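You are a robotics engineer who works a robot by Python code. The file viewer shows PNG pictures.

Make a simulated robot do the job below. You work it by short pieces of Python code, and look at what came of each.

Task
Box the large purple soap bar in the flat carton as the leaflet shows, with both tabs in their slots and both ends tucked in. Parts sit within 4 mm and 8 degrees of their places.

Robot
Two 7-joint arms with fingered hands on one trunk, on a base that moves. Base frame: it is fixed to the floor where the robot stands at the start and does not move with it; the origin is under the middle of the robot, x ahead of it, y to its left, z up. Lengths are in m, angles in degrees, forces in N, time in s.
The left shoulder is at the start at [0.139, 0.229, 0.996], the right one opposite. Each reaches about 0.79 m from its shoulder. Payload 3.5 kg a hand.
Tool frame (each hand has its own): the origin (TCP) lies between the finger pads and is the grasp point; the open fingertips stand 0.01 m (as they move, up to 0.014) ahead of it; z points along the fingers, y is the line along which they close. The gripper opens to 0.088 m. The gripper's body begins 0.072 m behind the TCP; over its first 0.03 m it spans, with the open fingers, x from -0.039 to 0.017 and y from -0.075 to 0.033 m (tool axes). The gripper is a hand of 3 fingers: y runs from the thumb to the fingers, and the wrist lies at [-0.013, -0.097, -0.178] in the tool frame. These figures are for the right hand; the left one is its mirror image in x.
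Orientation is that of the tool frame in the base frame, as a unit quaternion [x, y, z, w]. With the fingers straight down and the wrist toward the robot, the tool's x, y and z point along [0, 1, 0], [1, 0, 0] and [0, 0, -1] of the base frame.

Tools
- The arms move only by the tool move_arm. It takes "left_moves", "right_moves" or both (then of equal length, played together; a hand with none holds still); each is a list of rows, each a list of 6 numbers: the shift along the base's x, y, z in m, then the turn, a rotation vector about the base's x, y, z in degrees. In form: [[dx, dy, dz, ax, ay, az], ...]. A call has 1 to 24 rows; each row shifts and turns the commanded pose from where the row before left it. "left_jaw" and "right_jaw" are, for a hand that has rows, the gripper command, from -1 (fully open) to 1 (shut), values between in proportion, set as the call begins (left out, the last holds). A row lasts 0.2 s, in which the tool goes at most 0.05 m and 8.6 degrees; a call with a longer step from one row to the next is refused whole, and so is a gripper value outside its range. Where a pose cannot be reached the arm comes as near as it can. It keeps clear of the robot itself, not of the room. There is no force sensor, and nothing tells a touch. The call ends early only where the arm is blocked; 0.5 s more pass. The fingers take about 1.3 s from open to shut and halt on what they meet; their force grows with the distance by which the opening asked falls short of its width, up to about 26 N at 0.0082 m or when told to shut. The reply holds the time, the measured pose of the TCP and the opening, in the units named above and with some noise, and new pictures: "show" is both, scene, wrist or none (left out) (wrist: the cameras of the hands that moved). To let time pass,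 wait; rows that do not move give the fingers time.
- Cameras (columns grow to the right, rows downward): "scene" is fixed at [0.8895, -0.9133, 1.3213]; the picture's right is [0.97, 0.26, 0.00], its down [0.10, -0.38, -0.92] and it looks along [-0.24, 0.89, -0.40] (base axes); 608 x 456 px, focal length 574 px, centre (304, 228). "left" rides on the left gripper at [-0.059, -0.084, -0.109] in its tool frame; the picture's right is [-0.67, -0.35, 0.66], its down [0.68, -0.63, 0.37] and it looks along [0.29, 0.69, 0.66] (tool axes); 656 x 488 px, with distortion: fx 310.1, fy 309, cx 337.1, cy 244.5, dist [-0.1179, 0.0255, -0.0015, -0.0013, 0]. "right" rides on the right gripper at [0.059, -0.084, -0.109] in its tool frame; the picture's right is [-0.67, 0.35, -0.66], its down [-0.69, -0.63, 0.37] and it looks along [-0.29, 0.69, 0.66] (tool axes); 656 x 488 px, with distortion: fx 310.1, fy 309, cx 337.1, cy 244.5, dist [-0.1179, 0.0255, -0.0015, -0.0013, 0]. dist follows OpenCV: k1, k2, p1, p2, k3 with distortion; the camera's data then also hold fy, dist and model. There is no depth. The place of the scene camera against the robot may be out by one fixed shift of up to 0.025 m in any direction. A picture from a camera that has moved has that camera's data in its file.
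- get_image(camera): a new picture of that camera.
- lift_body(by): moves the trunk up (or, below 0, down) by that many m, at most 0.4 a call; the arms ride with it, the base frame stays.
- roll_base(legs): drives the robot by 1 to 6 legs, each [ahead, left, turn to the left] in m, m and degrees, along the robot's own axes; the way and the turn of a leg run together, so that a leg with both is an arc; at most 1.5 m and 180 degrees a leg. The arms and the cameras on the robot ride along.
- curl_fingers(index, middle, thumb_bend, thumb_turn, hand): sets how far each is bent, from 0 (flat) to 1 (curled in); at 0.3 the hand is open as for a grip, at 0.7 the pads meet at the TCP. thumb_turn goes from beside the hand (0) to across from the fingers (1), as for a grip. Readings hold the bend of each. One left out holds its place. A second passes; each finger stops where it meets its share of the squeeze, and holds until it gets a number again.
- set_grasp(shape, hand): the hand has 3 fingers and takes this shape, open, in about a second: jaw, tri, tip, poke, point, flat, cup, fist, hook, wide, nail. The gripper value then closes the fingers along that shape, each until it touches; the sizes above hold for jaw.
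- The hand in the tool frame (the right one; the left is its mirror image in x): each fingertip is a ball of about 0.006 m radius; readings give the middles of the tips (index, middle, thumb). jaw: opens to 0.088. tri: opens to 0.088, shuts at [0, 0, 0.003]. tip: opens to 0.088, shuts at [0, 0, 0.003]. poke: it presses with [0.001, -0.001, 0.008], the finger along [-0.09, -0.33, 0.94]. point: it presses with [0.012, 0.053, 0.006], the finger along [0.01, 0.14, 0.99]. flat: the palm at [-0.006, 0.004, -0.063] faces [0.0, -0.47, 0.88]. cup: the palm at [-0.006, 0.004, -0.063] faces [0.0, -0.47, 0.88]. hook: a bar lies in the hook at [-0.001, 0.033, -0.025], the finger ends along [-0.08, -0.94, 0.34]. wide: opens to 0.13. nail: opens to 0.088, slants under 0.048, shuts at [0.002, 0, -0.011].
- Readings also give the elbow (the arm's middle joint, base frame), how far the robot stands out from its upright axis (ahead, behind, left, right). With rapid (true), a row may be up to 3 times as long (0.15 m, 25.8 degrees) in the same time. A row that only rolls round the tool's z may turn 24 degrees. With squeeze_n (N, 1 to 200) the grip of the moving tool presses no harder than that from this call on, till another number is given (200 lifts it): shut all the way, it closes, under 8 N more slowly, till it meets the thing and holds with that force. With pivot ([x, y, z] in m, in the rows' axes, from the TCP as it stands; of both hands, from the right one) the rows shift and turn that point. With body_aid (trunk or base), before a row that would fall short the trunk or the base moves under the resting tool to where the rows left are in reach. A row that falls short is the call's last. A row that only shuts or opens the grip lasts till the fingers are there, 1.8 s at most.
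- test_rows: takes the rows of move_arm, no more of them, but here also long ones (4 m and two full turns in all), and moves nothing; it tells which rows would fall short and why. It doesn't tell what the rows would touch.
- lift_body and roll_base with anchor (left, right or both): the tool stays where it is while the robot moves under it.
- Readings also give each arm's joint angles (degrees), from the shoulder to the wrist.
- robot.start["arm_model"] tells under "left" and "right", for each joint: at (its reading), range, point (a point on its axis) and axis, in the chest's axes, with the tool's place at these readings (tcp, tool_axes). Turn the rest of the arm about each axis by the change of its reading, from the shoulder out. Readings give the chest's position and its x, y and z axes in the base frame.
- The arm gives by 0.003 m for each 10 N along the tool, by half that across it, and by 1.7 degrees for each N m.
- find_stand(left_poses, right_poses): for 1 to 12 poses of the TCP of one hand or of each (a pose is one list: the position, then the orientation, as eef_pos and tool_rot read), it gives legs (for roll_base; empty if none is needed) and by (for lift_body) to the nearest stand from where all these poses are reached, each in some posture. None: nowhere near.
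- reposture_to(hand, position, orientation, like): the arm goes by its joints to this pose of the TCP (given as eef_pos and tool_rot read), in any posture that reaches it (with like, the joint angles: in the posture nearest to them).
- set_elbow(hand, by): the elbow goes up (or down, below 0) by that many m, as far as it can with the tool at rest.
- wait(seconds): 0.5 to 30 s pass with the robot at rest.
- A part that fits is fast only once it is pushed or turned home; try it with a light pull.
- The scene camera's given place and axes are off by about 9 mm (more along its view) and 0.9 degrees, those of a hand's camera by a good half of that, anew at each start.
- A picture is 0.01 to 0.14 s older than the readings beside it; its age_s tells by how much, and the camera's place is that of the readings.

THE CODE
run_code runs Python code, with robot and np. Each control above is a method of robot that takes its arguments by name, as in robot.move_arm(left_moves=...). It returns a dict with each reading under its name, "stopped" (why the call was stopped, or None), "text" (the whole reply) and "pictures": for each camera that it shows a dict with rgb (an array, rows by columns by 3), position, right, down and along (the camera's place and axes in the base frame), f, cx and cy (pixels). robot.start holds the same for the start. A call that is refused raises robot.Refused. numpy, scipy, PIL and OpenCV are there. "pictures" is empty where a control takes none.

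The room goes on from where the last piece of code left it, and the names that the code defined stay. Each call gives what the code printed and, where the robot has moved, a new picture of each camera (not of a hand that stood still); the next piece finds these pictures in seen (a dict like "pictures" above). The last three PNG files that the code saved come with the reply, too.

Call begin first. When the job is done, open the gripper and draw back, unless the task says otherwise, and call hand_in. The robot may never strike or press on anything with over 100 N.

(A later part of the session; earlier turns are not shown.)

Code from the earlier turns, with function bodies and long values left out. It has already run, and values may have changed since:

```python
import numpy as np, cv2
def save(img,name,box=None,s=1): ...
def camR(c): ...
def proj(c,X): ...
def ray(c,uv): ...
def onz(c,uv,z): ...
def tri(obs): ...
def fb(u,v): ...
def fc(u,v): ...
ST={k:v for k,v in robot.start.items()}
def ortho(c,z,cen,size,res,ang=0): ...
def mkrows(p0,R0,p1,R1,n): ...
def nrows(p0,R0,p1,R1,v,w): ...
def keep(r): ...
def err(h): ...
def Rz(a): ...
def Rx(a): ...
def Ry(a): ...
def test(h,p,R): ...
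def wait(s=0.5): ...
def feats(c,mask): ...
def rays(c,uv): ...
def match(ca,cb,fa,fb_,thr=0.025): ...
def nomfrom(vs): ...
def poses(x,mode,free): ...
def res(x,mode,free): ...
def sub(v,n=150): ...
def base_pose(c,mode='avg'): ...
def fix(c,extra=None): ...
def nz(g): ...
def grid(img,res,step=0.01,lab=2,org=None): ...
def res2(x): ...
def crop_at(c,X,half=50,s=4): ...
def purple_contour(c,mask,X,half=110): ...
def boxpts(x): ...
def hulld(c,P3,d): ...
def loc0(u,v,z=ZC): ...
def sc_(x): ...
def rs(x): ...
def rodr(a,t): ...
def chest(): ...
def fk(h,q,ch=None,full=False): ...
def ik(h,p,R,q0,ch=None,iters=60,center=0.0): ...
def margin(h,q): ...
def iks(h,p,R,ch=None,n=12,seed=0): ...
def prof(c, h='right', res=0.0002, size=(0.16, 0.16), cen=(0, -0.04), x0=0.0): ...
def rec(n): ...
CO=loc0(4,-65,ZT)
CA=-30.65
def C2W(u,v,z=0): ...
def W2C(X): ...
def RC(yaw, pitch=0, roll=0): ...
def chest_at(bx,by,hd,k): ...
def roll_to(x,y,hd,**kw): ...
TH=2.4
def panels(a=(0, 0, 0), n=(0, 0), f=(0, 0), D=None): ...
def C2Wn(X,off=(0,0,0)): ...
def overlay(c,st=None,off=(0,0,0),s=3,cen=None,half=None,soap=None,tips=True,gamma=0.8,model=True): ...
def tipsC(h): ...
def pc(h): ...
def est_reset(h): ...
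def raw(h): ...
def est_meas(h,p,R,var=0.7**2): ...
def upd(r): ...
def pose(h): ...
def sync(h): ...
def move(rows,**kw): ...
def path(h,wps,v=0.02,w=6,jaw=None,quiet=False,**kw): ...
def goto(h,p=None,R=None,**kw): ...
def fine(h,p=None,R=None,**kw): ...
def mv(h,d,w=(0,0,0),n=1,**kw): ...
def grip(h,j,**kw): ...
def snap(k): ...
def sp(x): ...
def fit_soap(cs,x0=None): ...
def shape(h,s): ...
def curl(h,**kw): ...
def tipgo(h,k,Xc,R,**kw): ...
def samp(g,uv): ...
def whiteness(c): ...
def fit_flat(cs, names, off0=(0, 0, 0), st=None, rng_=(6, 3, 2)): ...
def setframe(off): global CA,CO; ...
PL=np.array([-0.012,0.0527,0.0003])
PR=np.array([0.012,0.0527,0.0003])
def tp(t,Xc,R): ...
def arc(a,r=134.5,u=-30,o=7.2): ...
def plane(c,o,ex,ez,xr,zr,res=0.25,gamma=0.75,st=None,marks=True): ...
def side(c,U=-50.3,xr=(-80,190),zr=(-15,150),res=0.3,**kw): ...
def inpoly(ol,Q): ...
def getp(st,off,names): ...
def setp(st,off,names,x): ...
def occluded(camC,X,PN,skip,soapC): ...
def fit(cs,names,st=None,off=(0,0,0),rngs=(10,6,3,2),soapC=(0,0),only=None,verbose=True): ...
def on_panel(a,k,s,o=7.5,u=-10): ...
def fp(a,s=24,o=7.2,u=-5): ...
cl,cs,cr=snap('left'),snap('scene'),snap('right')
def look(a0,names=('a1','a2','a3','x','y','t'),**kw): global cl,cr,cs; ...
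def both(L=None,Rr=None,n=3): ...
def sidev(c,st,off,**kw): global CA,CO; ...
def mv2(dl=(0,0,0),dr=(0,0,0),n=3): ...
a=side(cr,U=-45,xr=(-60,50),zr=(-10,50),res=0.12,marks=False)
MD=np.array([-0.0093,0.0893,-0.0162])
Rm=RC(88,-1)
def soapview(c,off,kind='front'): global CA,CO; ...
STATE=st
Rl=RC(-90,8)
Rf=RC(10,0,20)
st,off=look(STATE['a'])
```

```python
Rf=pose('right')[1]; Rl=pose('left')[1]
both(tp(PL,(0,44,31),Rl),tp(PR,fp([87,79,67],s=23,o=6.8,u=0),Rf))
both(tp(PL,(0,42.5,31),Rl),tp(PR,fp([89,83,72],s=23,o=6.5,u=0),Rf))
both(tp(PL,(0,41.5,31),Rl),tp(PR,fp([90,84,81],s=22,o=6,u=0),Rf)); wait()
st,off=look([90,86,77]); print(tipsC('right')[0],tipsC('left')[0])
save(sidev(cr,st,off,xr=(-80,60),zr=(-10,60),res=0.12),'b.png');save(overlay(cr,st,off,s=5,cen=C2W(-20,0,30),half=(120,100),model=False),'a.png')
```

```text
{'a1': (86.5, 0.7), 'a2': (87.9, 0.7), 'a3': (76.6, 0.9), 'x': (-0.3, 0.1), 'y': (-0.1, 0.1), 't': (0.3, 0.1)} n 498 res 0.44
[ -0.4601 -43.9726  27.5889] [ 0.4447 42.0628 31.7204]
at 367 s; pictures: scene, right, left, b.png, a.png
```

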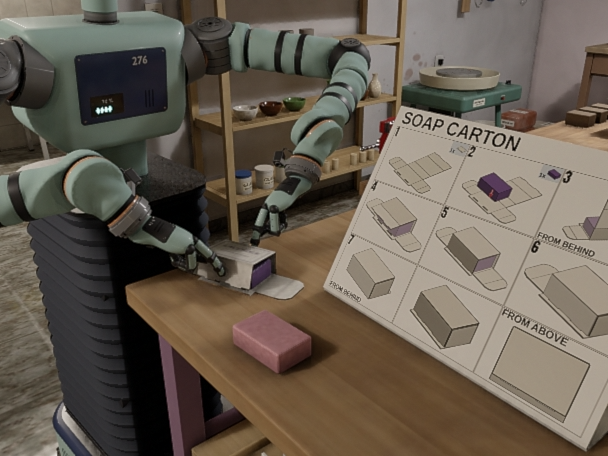

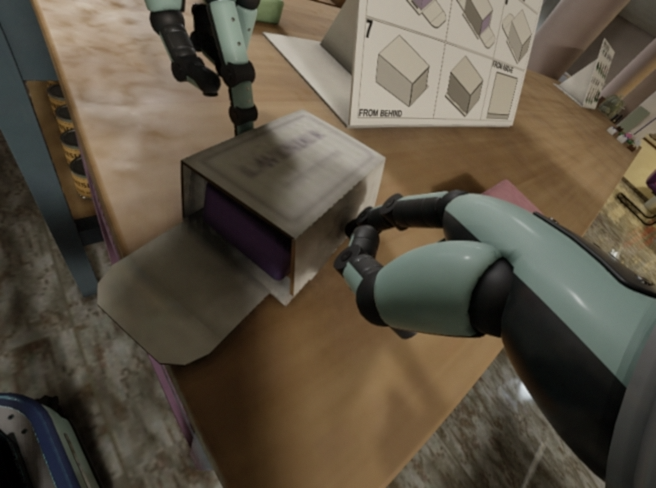

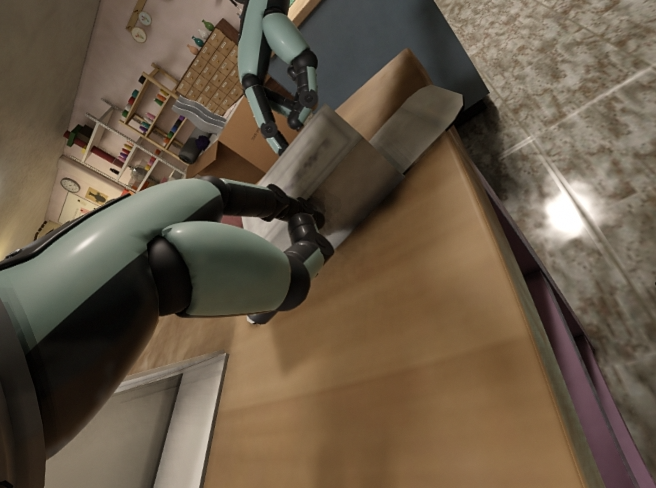

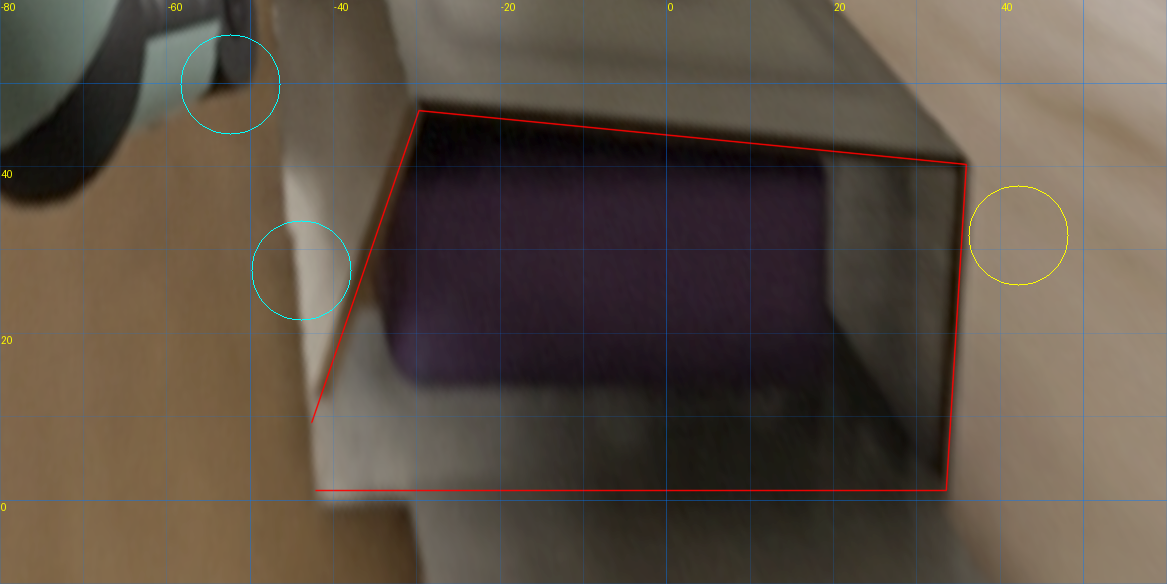

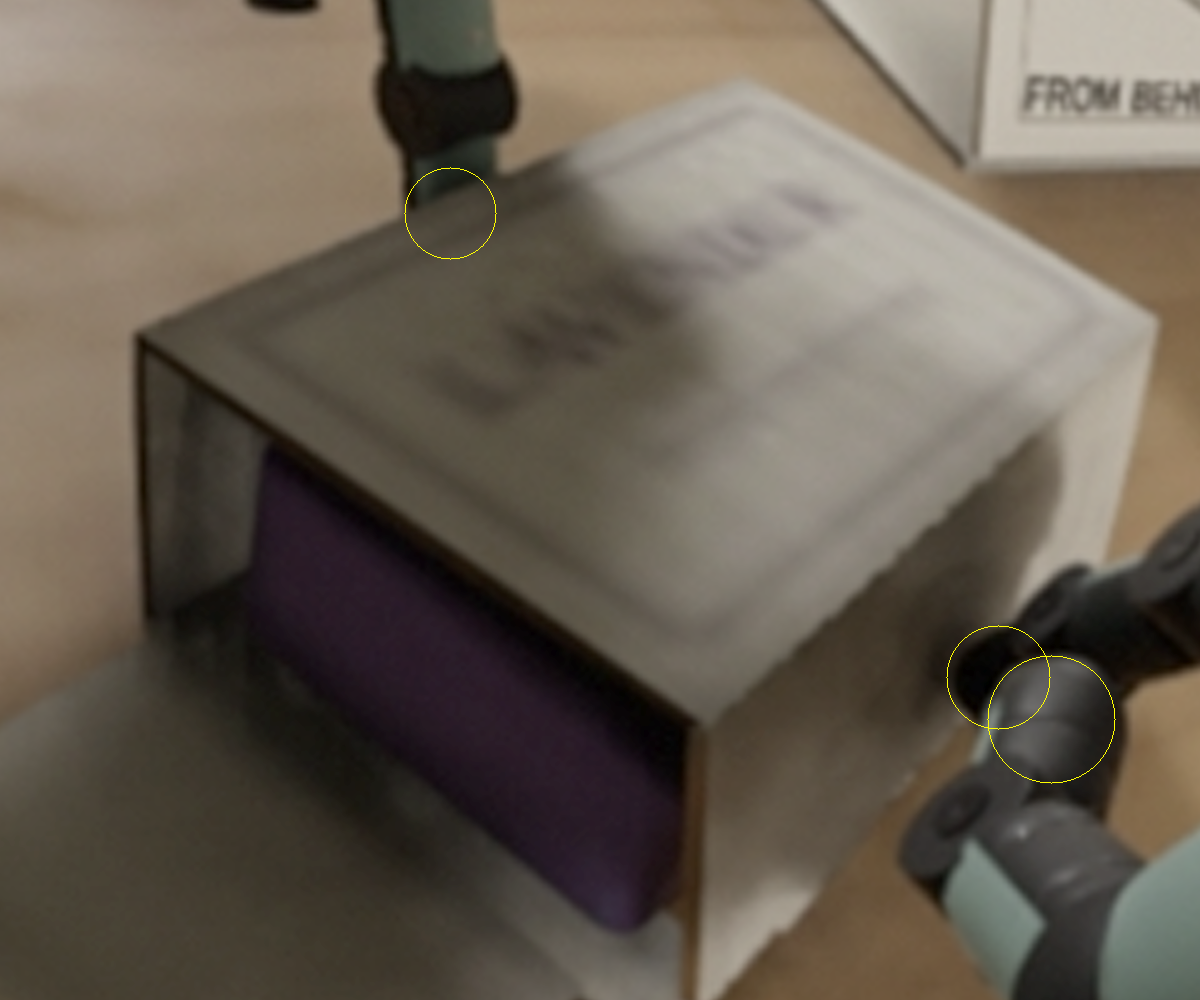

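```python
mv2((0,-2.5,0),(0,2.5,-2.5)); wait()
st,off=look([88,88,84]); a=sidev(cr,st,off,xr=(-70,50),zr=(-10,55),res=0.1); print(tipsC('right')[0],tipsC('left')[0])
def tabpos(st):
    nm,o,e,t,nn,ol=panels(**st)[5]; return (o+e*39.6)[1:].round(1)
print(tabpos(st))
save(a,'b.png');save(overlay(cr,st,off,s=8,cen=C2W(-35,-30,12),half=(70,60),model=False,gamma=0.65),'a.png')
```

```text
{'a1': (85.1, 1.3), 'a2': (90.1, 1.4), 'a3': (76.2, 1.6), 'x': (-0.8, 0.2), 'y': (-0.2, 0.1), 't': (0.2, 0.1)} n 488 res 0.35
[ -0.0983 -41.9374  24.6857] [ 0.4266 39.9759 31.6995]
[-41.5   8.3]
at 369 s; pictures: scene, right, left, b.png, a.png
```

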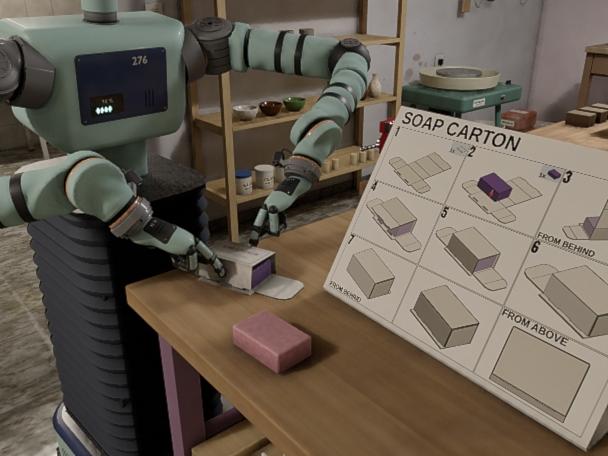

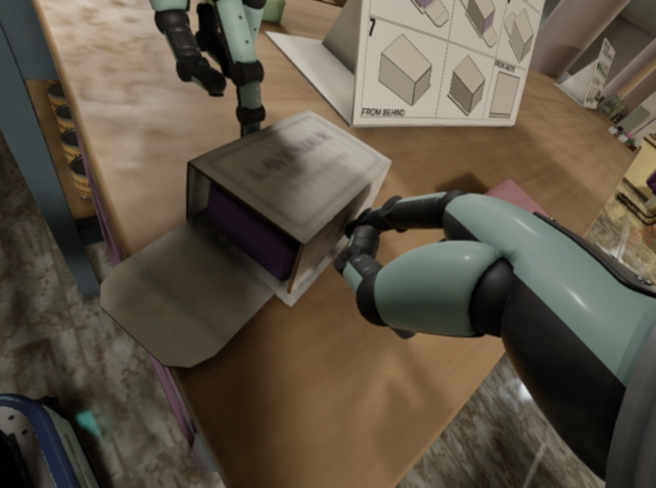

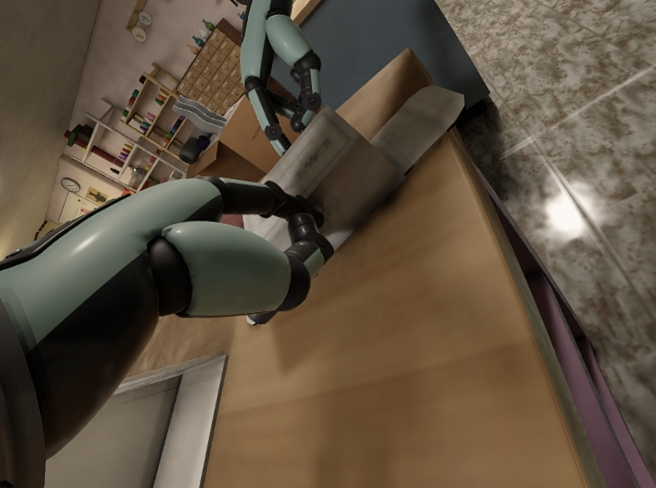

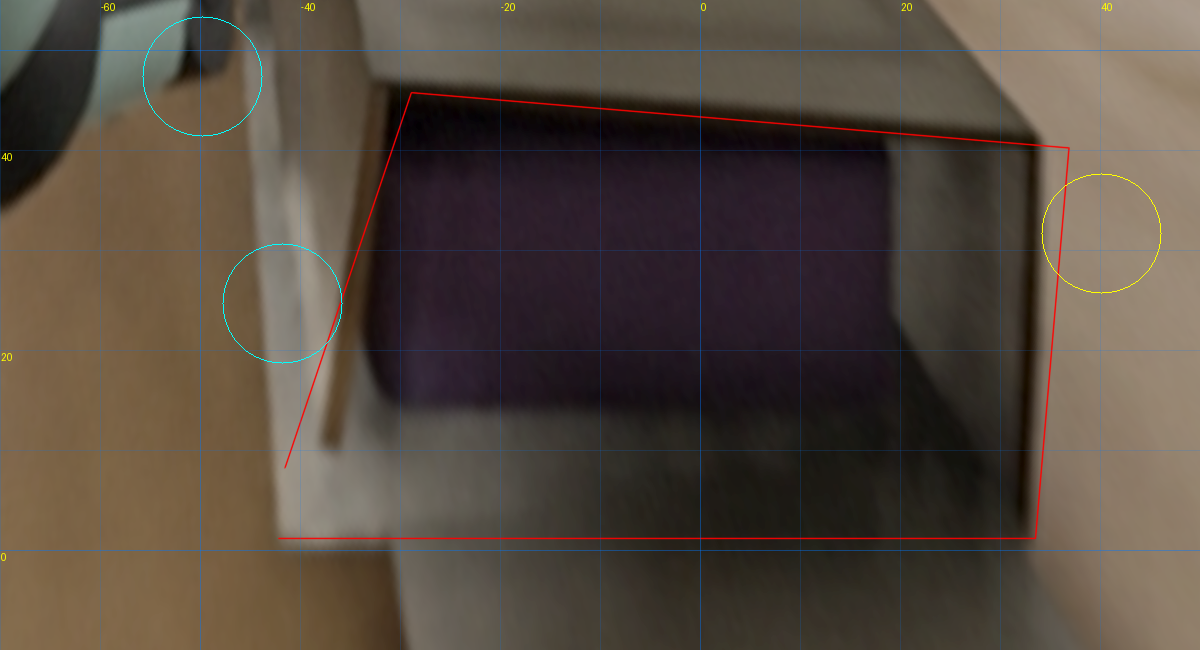

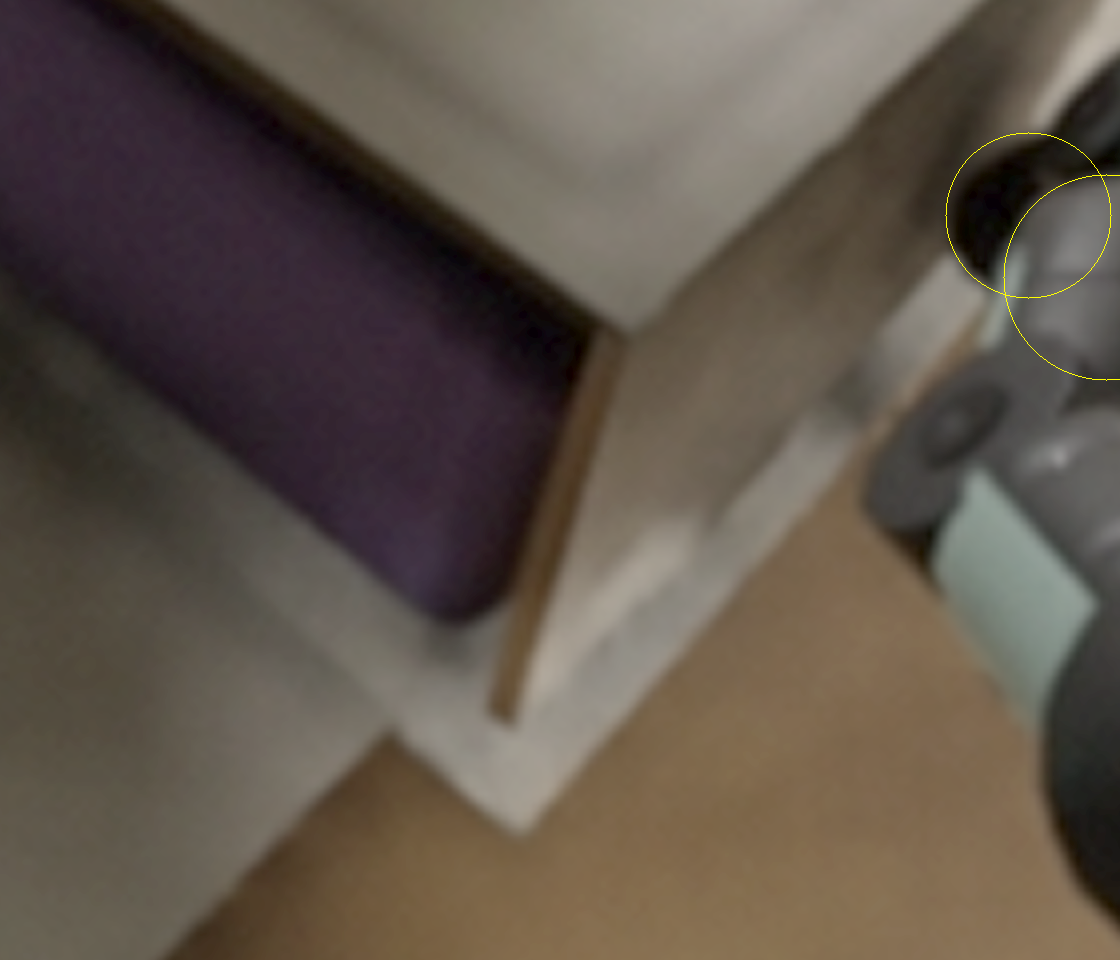

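```python
def sv(xr=(-70,50),zr=(-10,55),res=0.1,**kw):
    global cr
    cr=snap('right'); return side(cr,xr=xr,zr=zr,res=res,**kw)
mv('right',(0,1.7,-3),n=3); wait(); a=sv(zr=(-8,50))
print(tipsC('right')[0],tipsC('left')[0])
save(a,'b.png');save(overlay(cr,s=8,cen=C2W(-35,-30,12),half=(70,60),model=False,gamma=0.65),'a.png')
```

```text
[  0.4626 -40.7675  22.7401] [-0.0753 39.5102 31.4673]
at 370 s; pictures: scene, right, b.png, a.png
```

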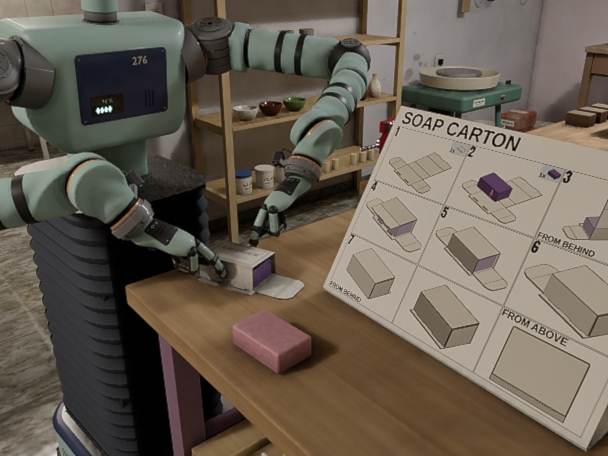

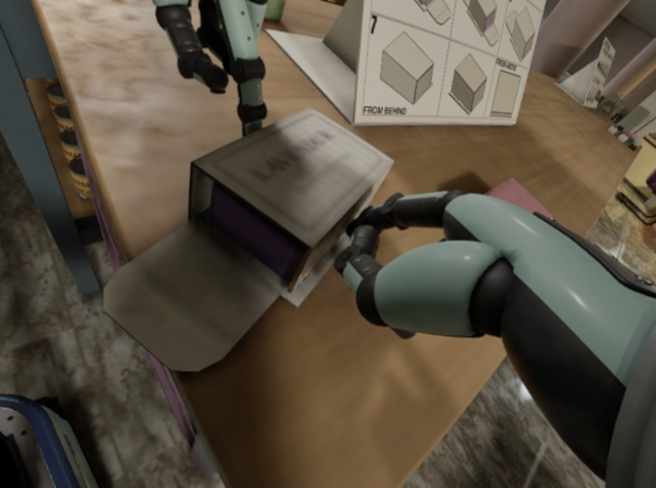

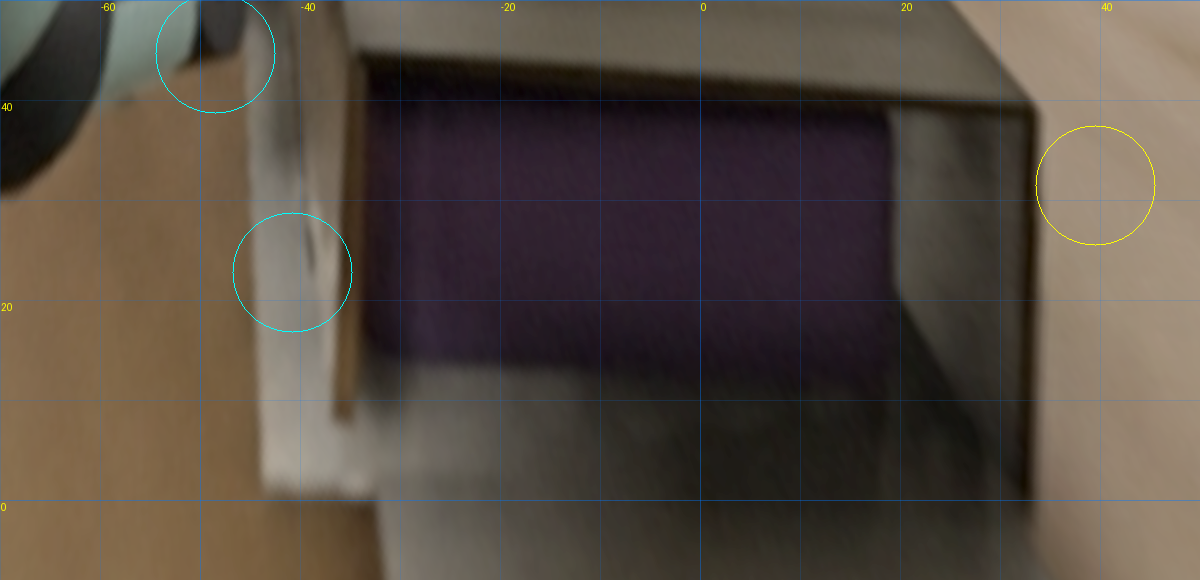

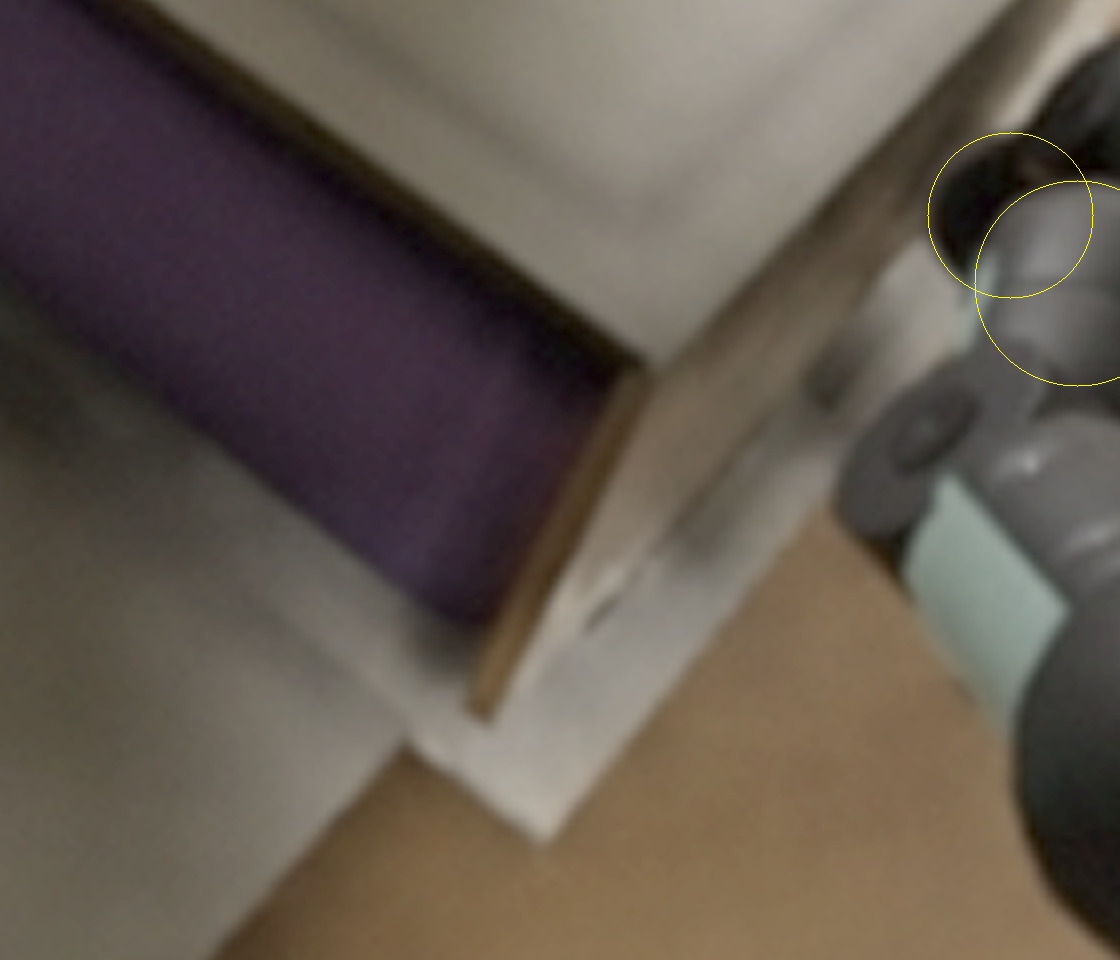

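```python
mv('right',(0,0.5,-3),n=3); wait(); a=sv(zr=(-8,50)); b=overlay(cr,s=8,cen=C2W(-35,-30,12),half=(50,50),model=False,gamma=0.65)
mv('right',(0,0,-3.5),n=3); wait(); a2=sv(zr=(-8,50)); b2=overlay(cr,s=8,cen=C2W(-35,-30,12),half=(50,50),model=False,gamma=0.65)
print(tipsC('right')[0],tipsC('left')[0])
save(np.vstack([a,a2]),'b.png');save(np.hstack([b,b2]),'a.png')
```

```text
[ -0.2086 -39.7481  16.4259] [-0.6748 39.8084 31.4266]
at 373 s; pictures: scene, right, b.png, a.png
```

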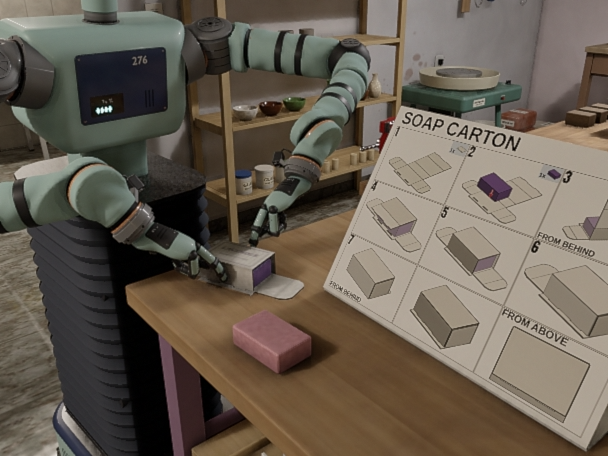

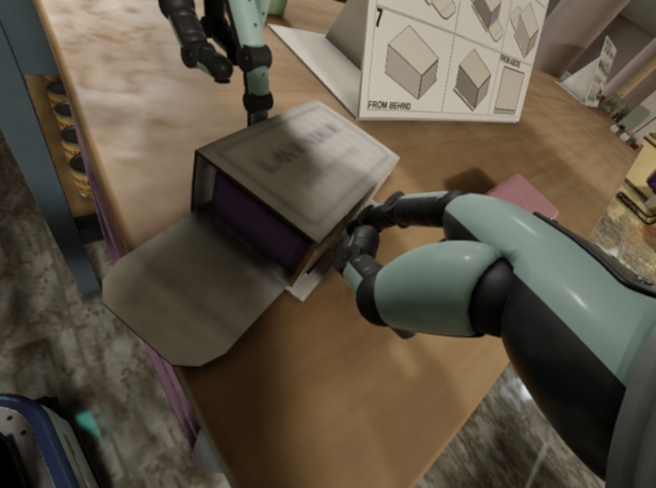

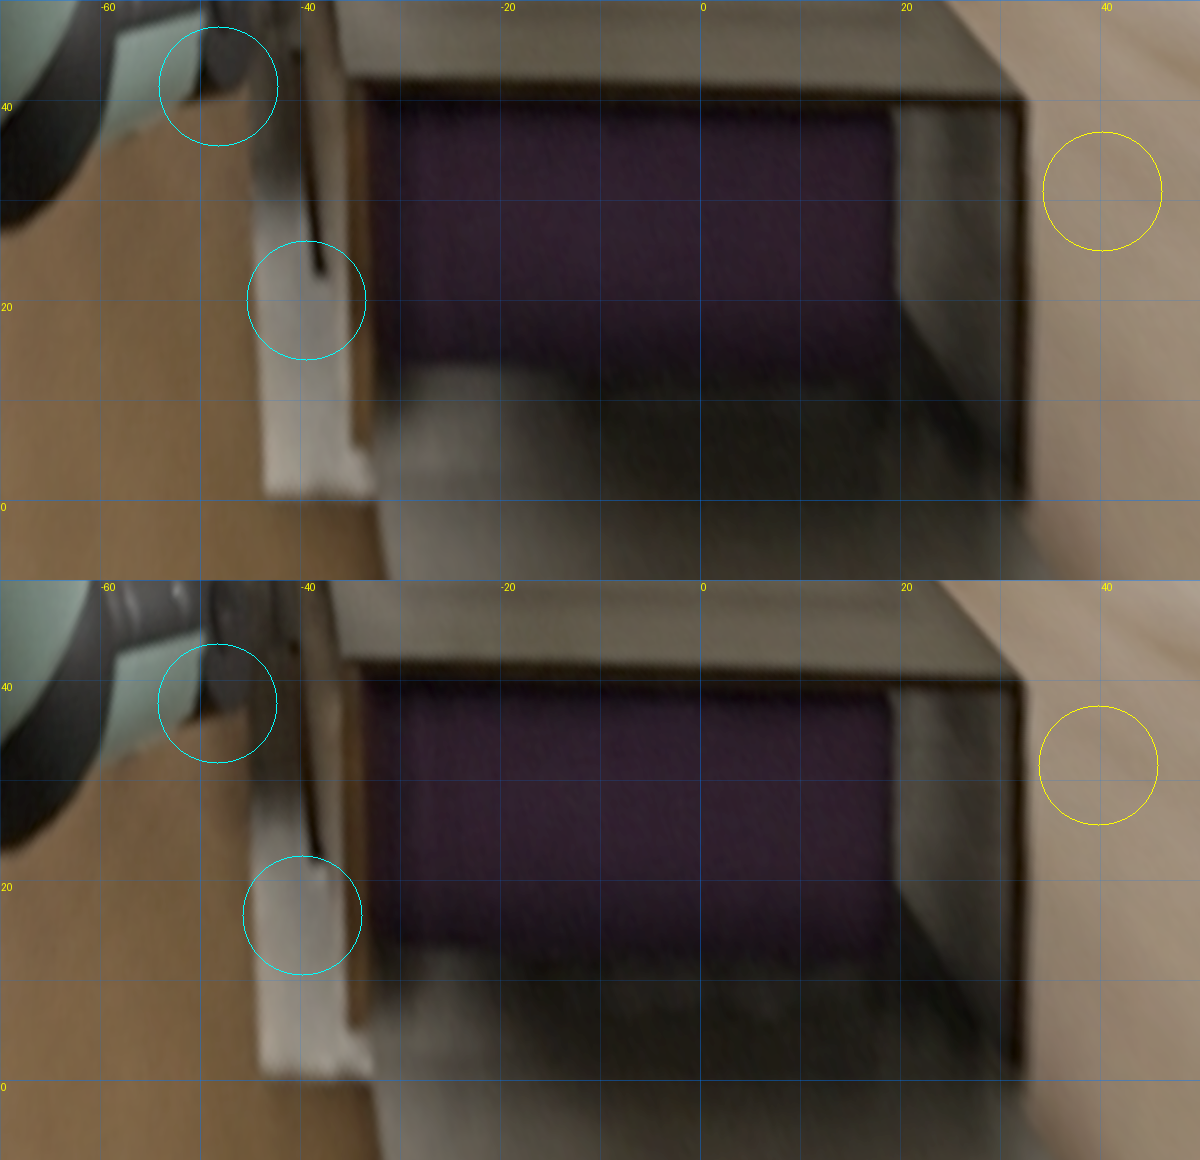

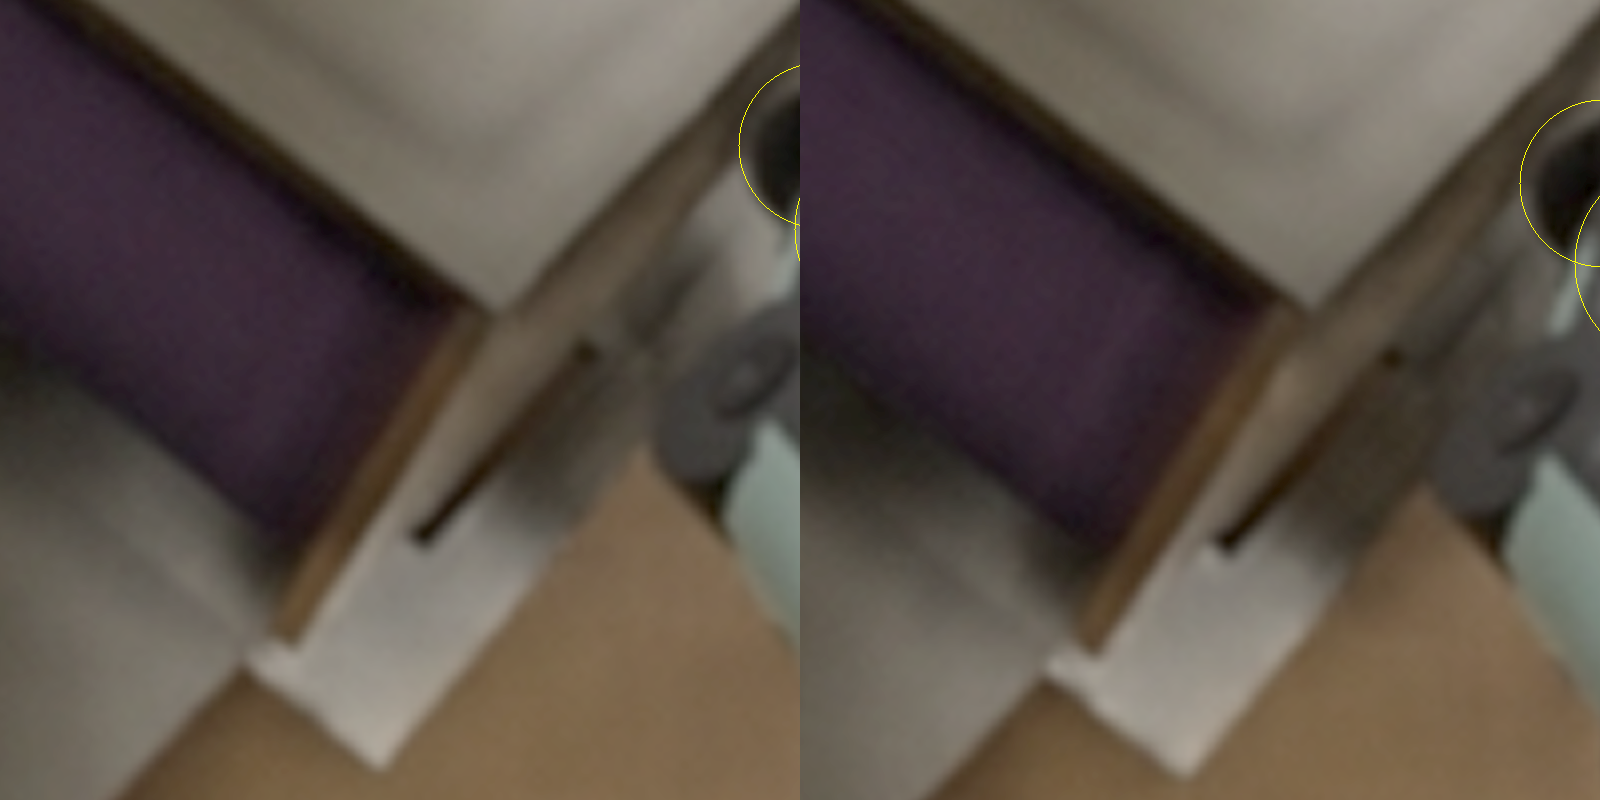

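```python
mv('right',(0,-1.0,-1.0),n=3); wait(); a=sv(zr=(-8,50)); b=overlay(cr,s=8,cen=C2W(-35,-30,12),half=(50,50),model=False,gamma=0.65)
mv('right',(0,-0.5,-1.5),n=3); wait(); a2=sv(zr=(-8,50)); b2=overlay(cr,s=8,cen=C2W(-35,-30,12),half=(50,50),model=False,gamma=0.65)
print(tipsC('right')[0],tipsC('left')[0])
save(np.vstack([a,a2]),'b.png');save(np.hstack([b,b2]),'a.png')
```

```text
[  0.6629 -41.1769  13.1592] [ 1.43   39.4577 31.4908]
at 376 s; pictures: scene, right, left, b.png, a.png
```

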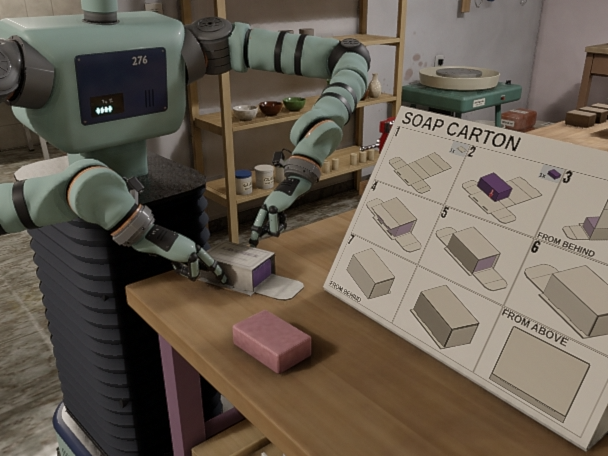

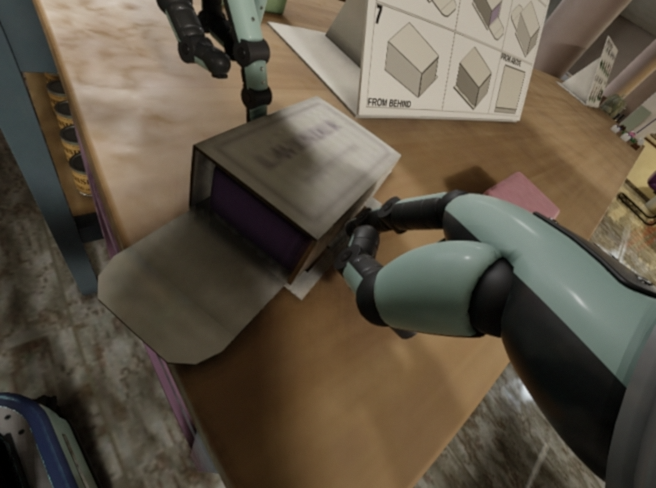

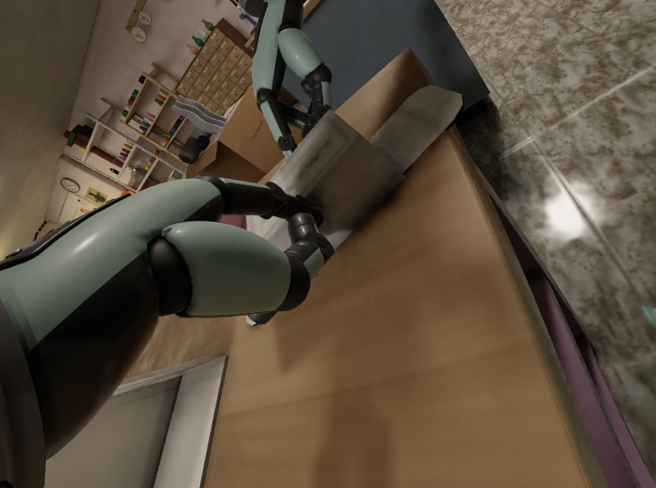

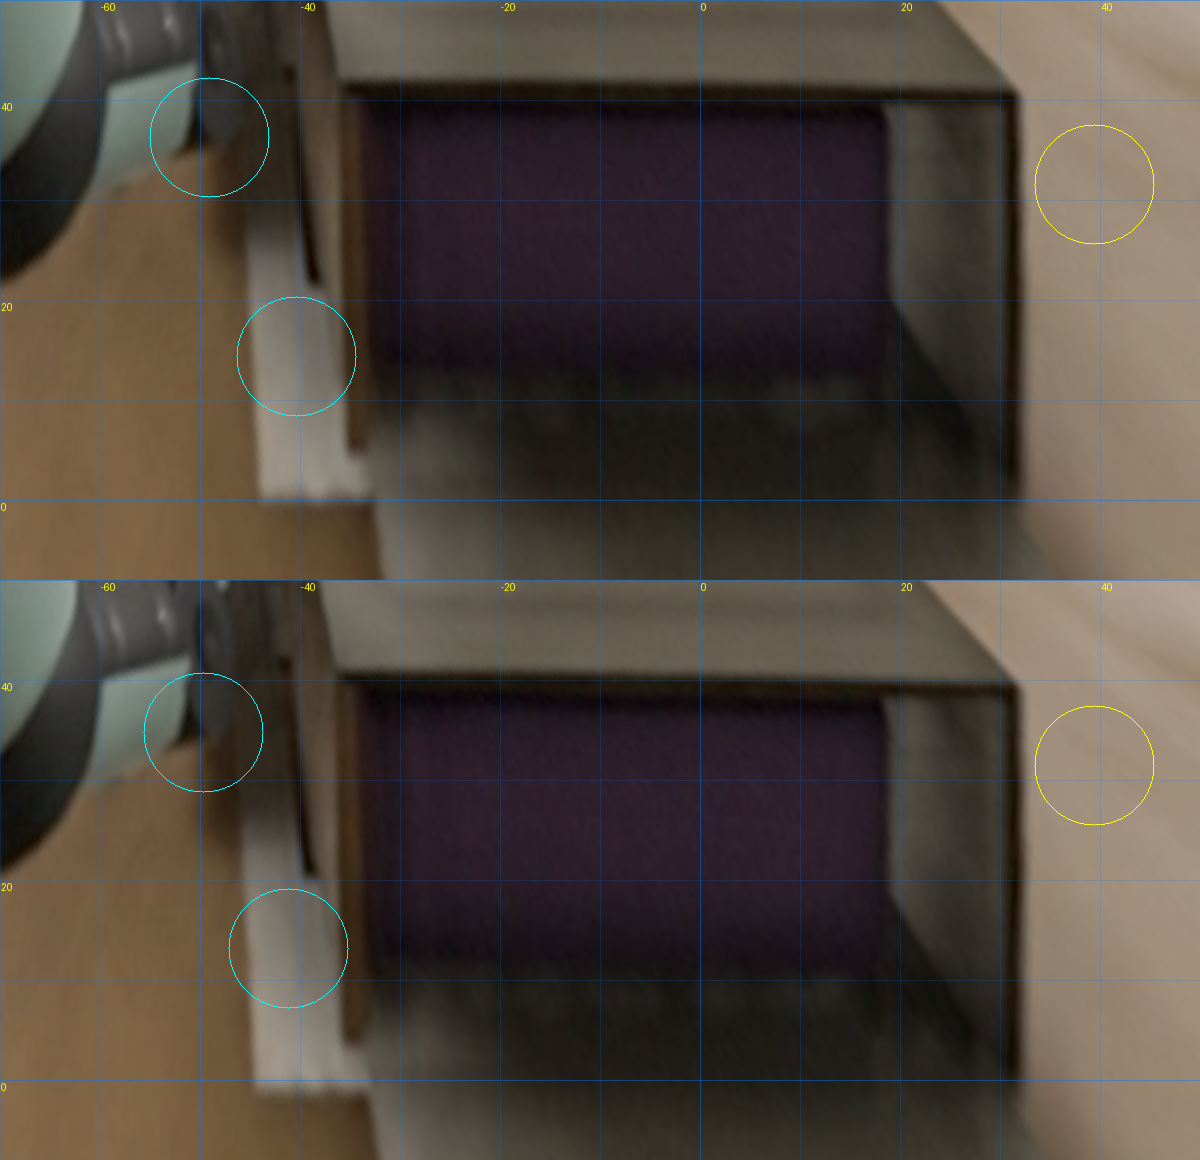

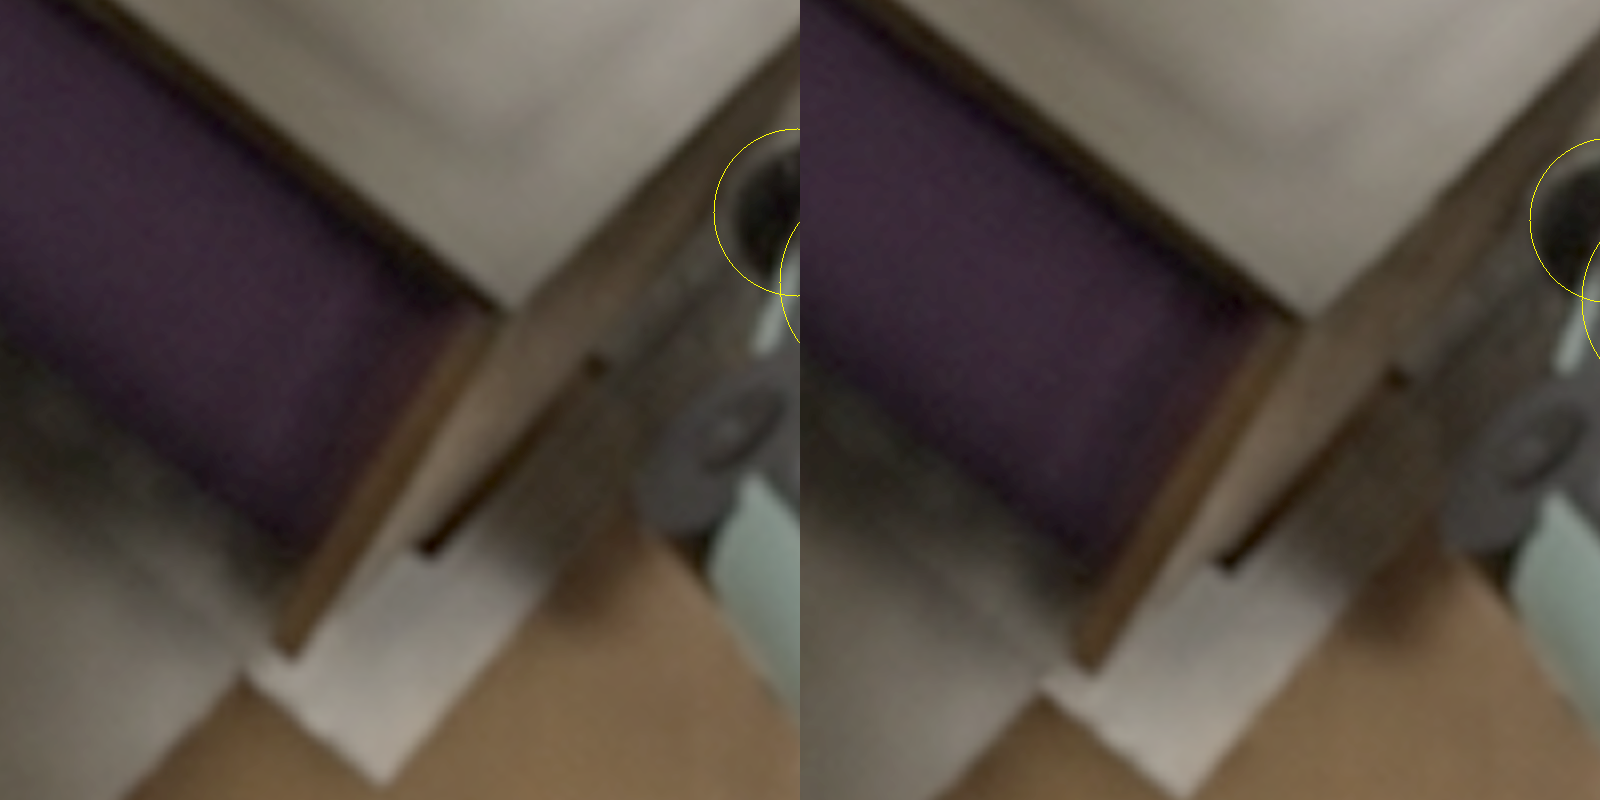

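```python
A=[];B=[]
for k in range(3):
    mv('right',(0,-1.2,-0.3),n=2); wait(); A.append(sv(xr=(-60,-10),zr=(-8,50))); B.append(overlay(cr,s=8,cen=C2W(-40,-35,12),half=(33,50),model=False,gamma=0.65))
print(tipsC('right')[0],tipsC('left')[0])
save(np.hstack(A),'b.png');save(np.hstack(B),'a.png')
```

```text
[ -0.0082 -45.5375  12.0445] [ 1.2316 40.4659 30.7464]
at 380 s; pictures: scene, right, left, b.png, a.png
```

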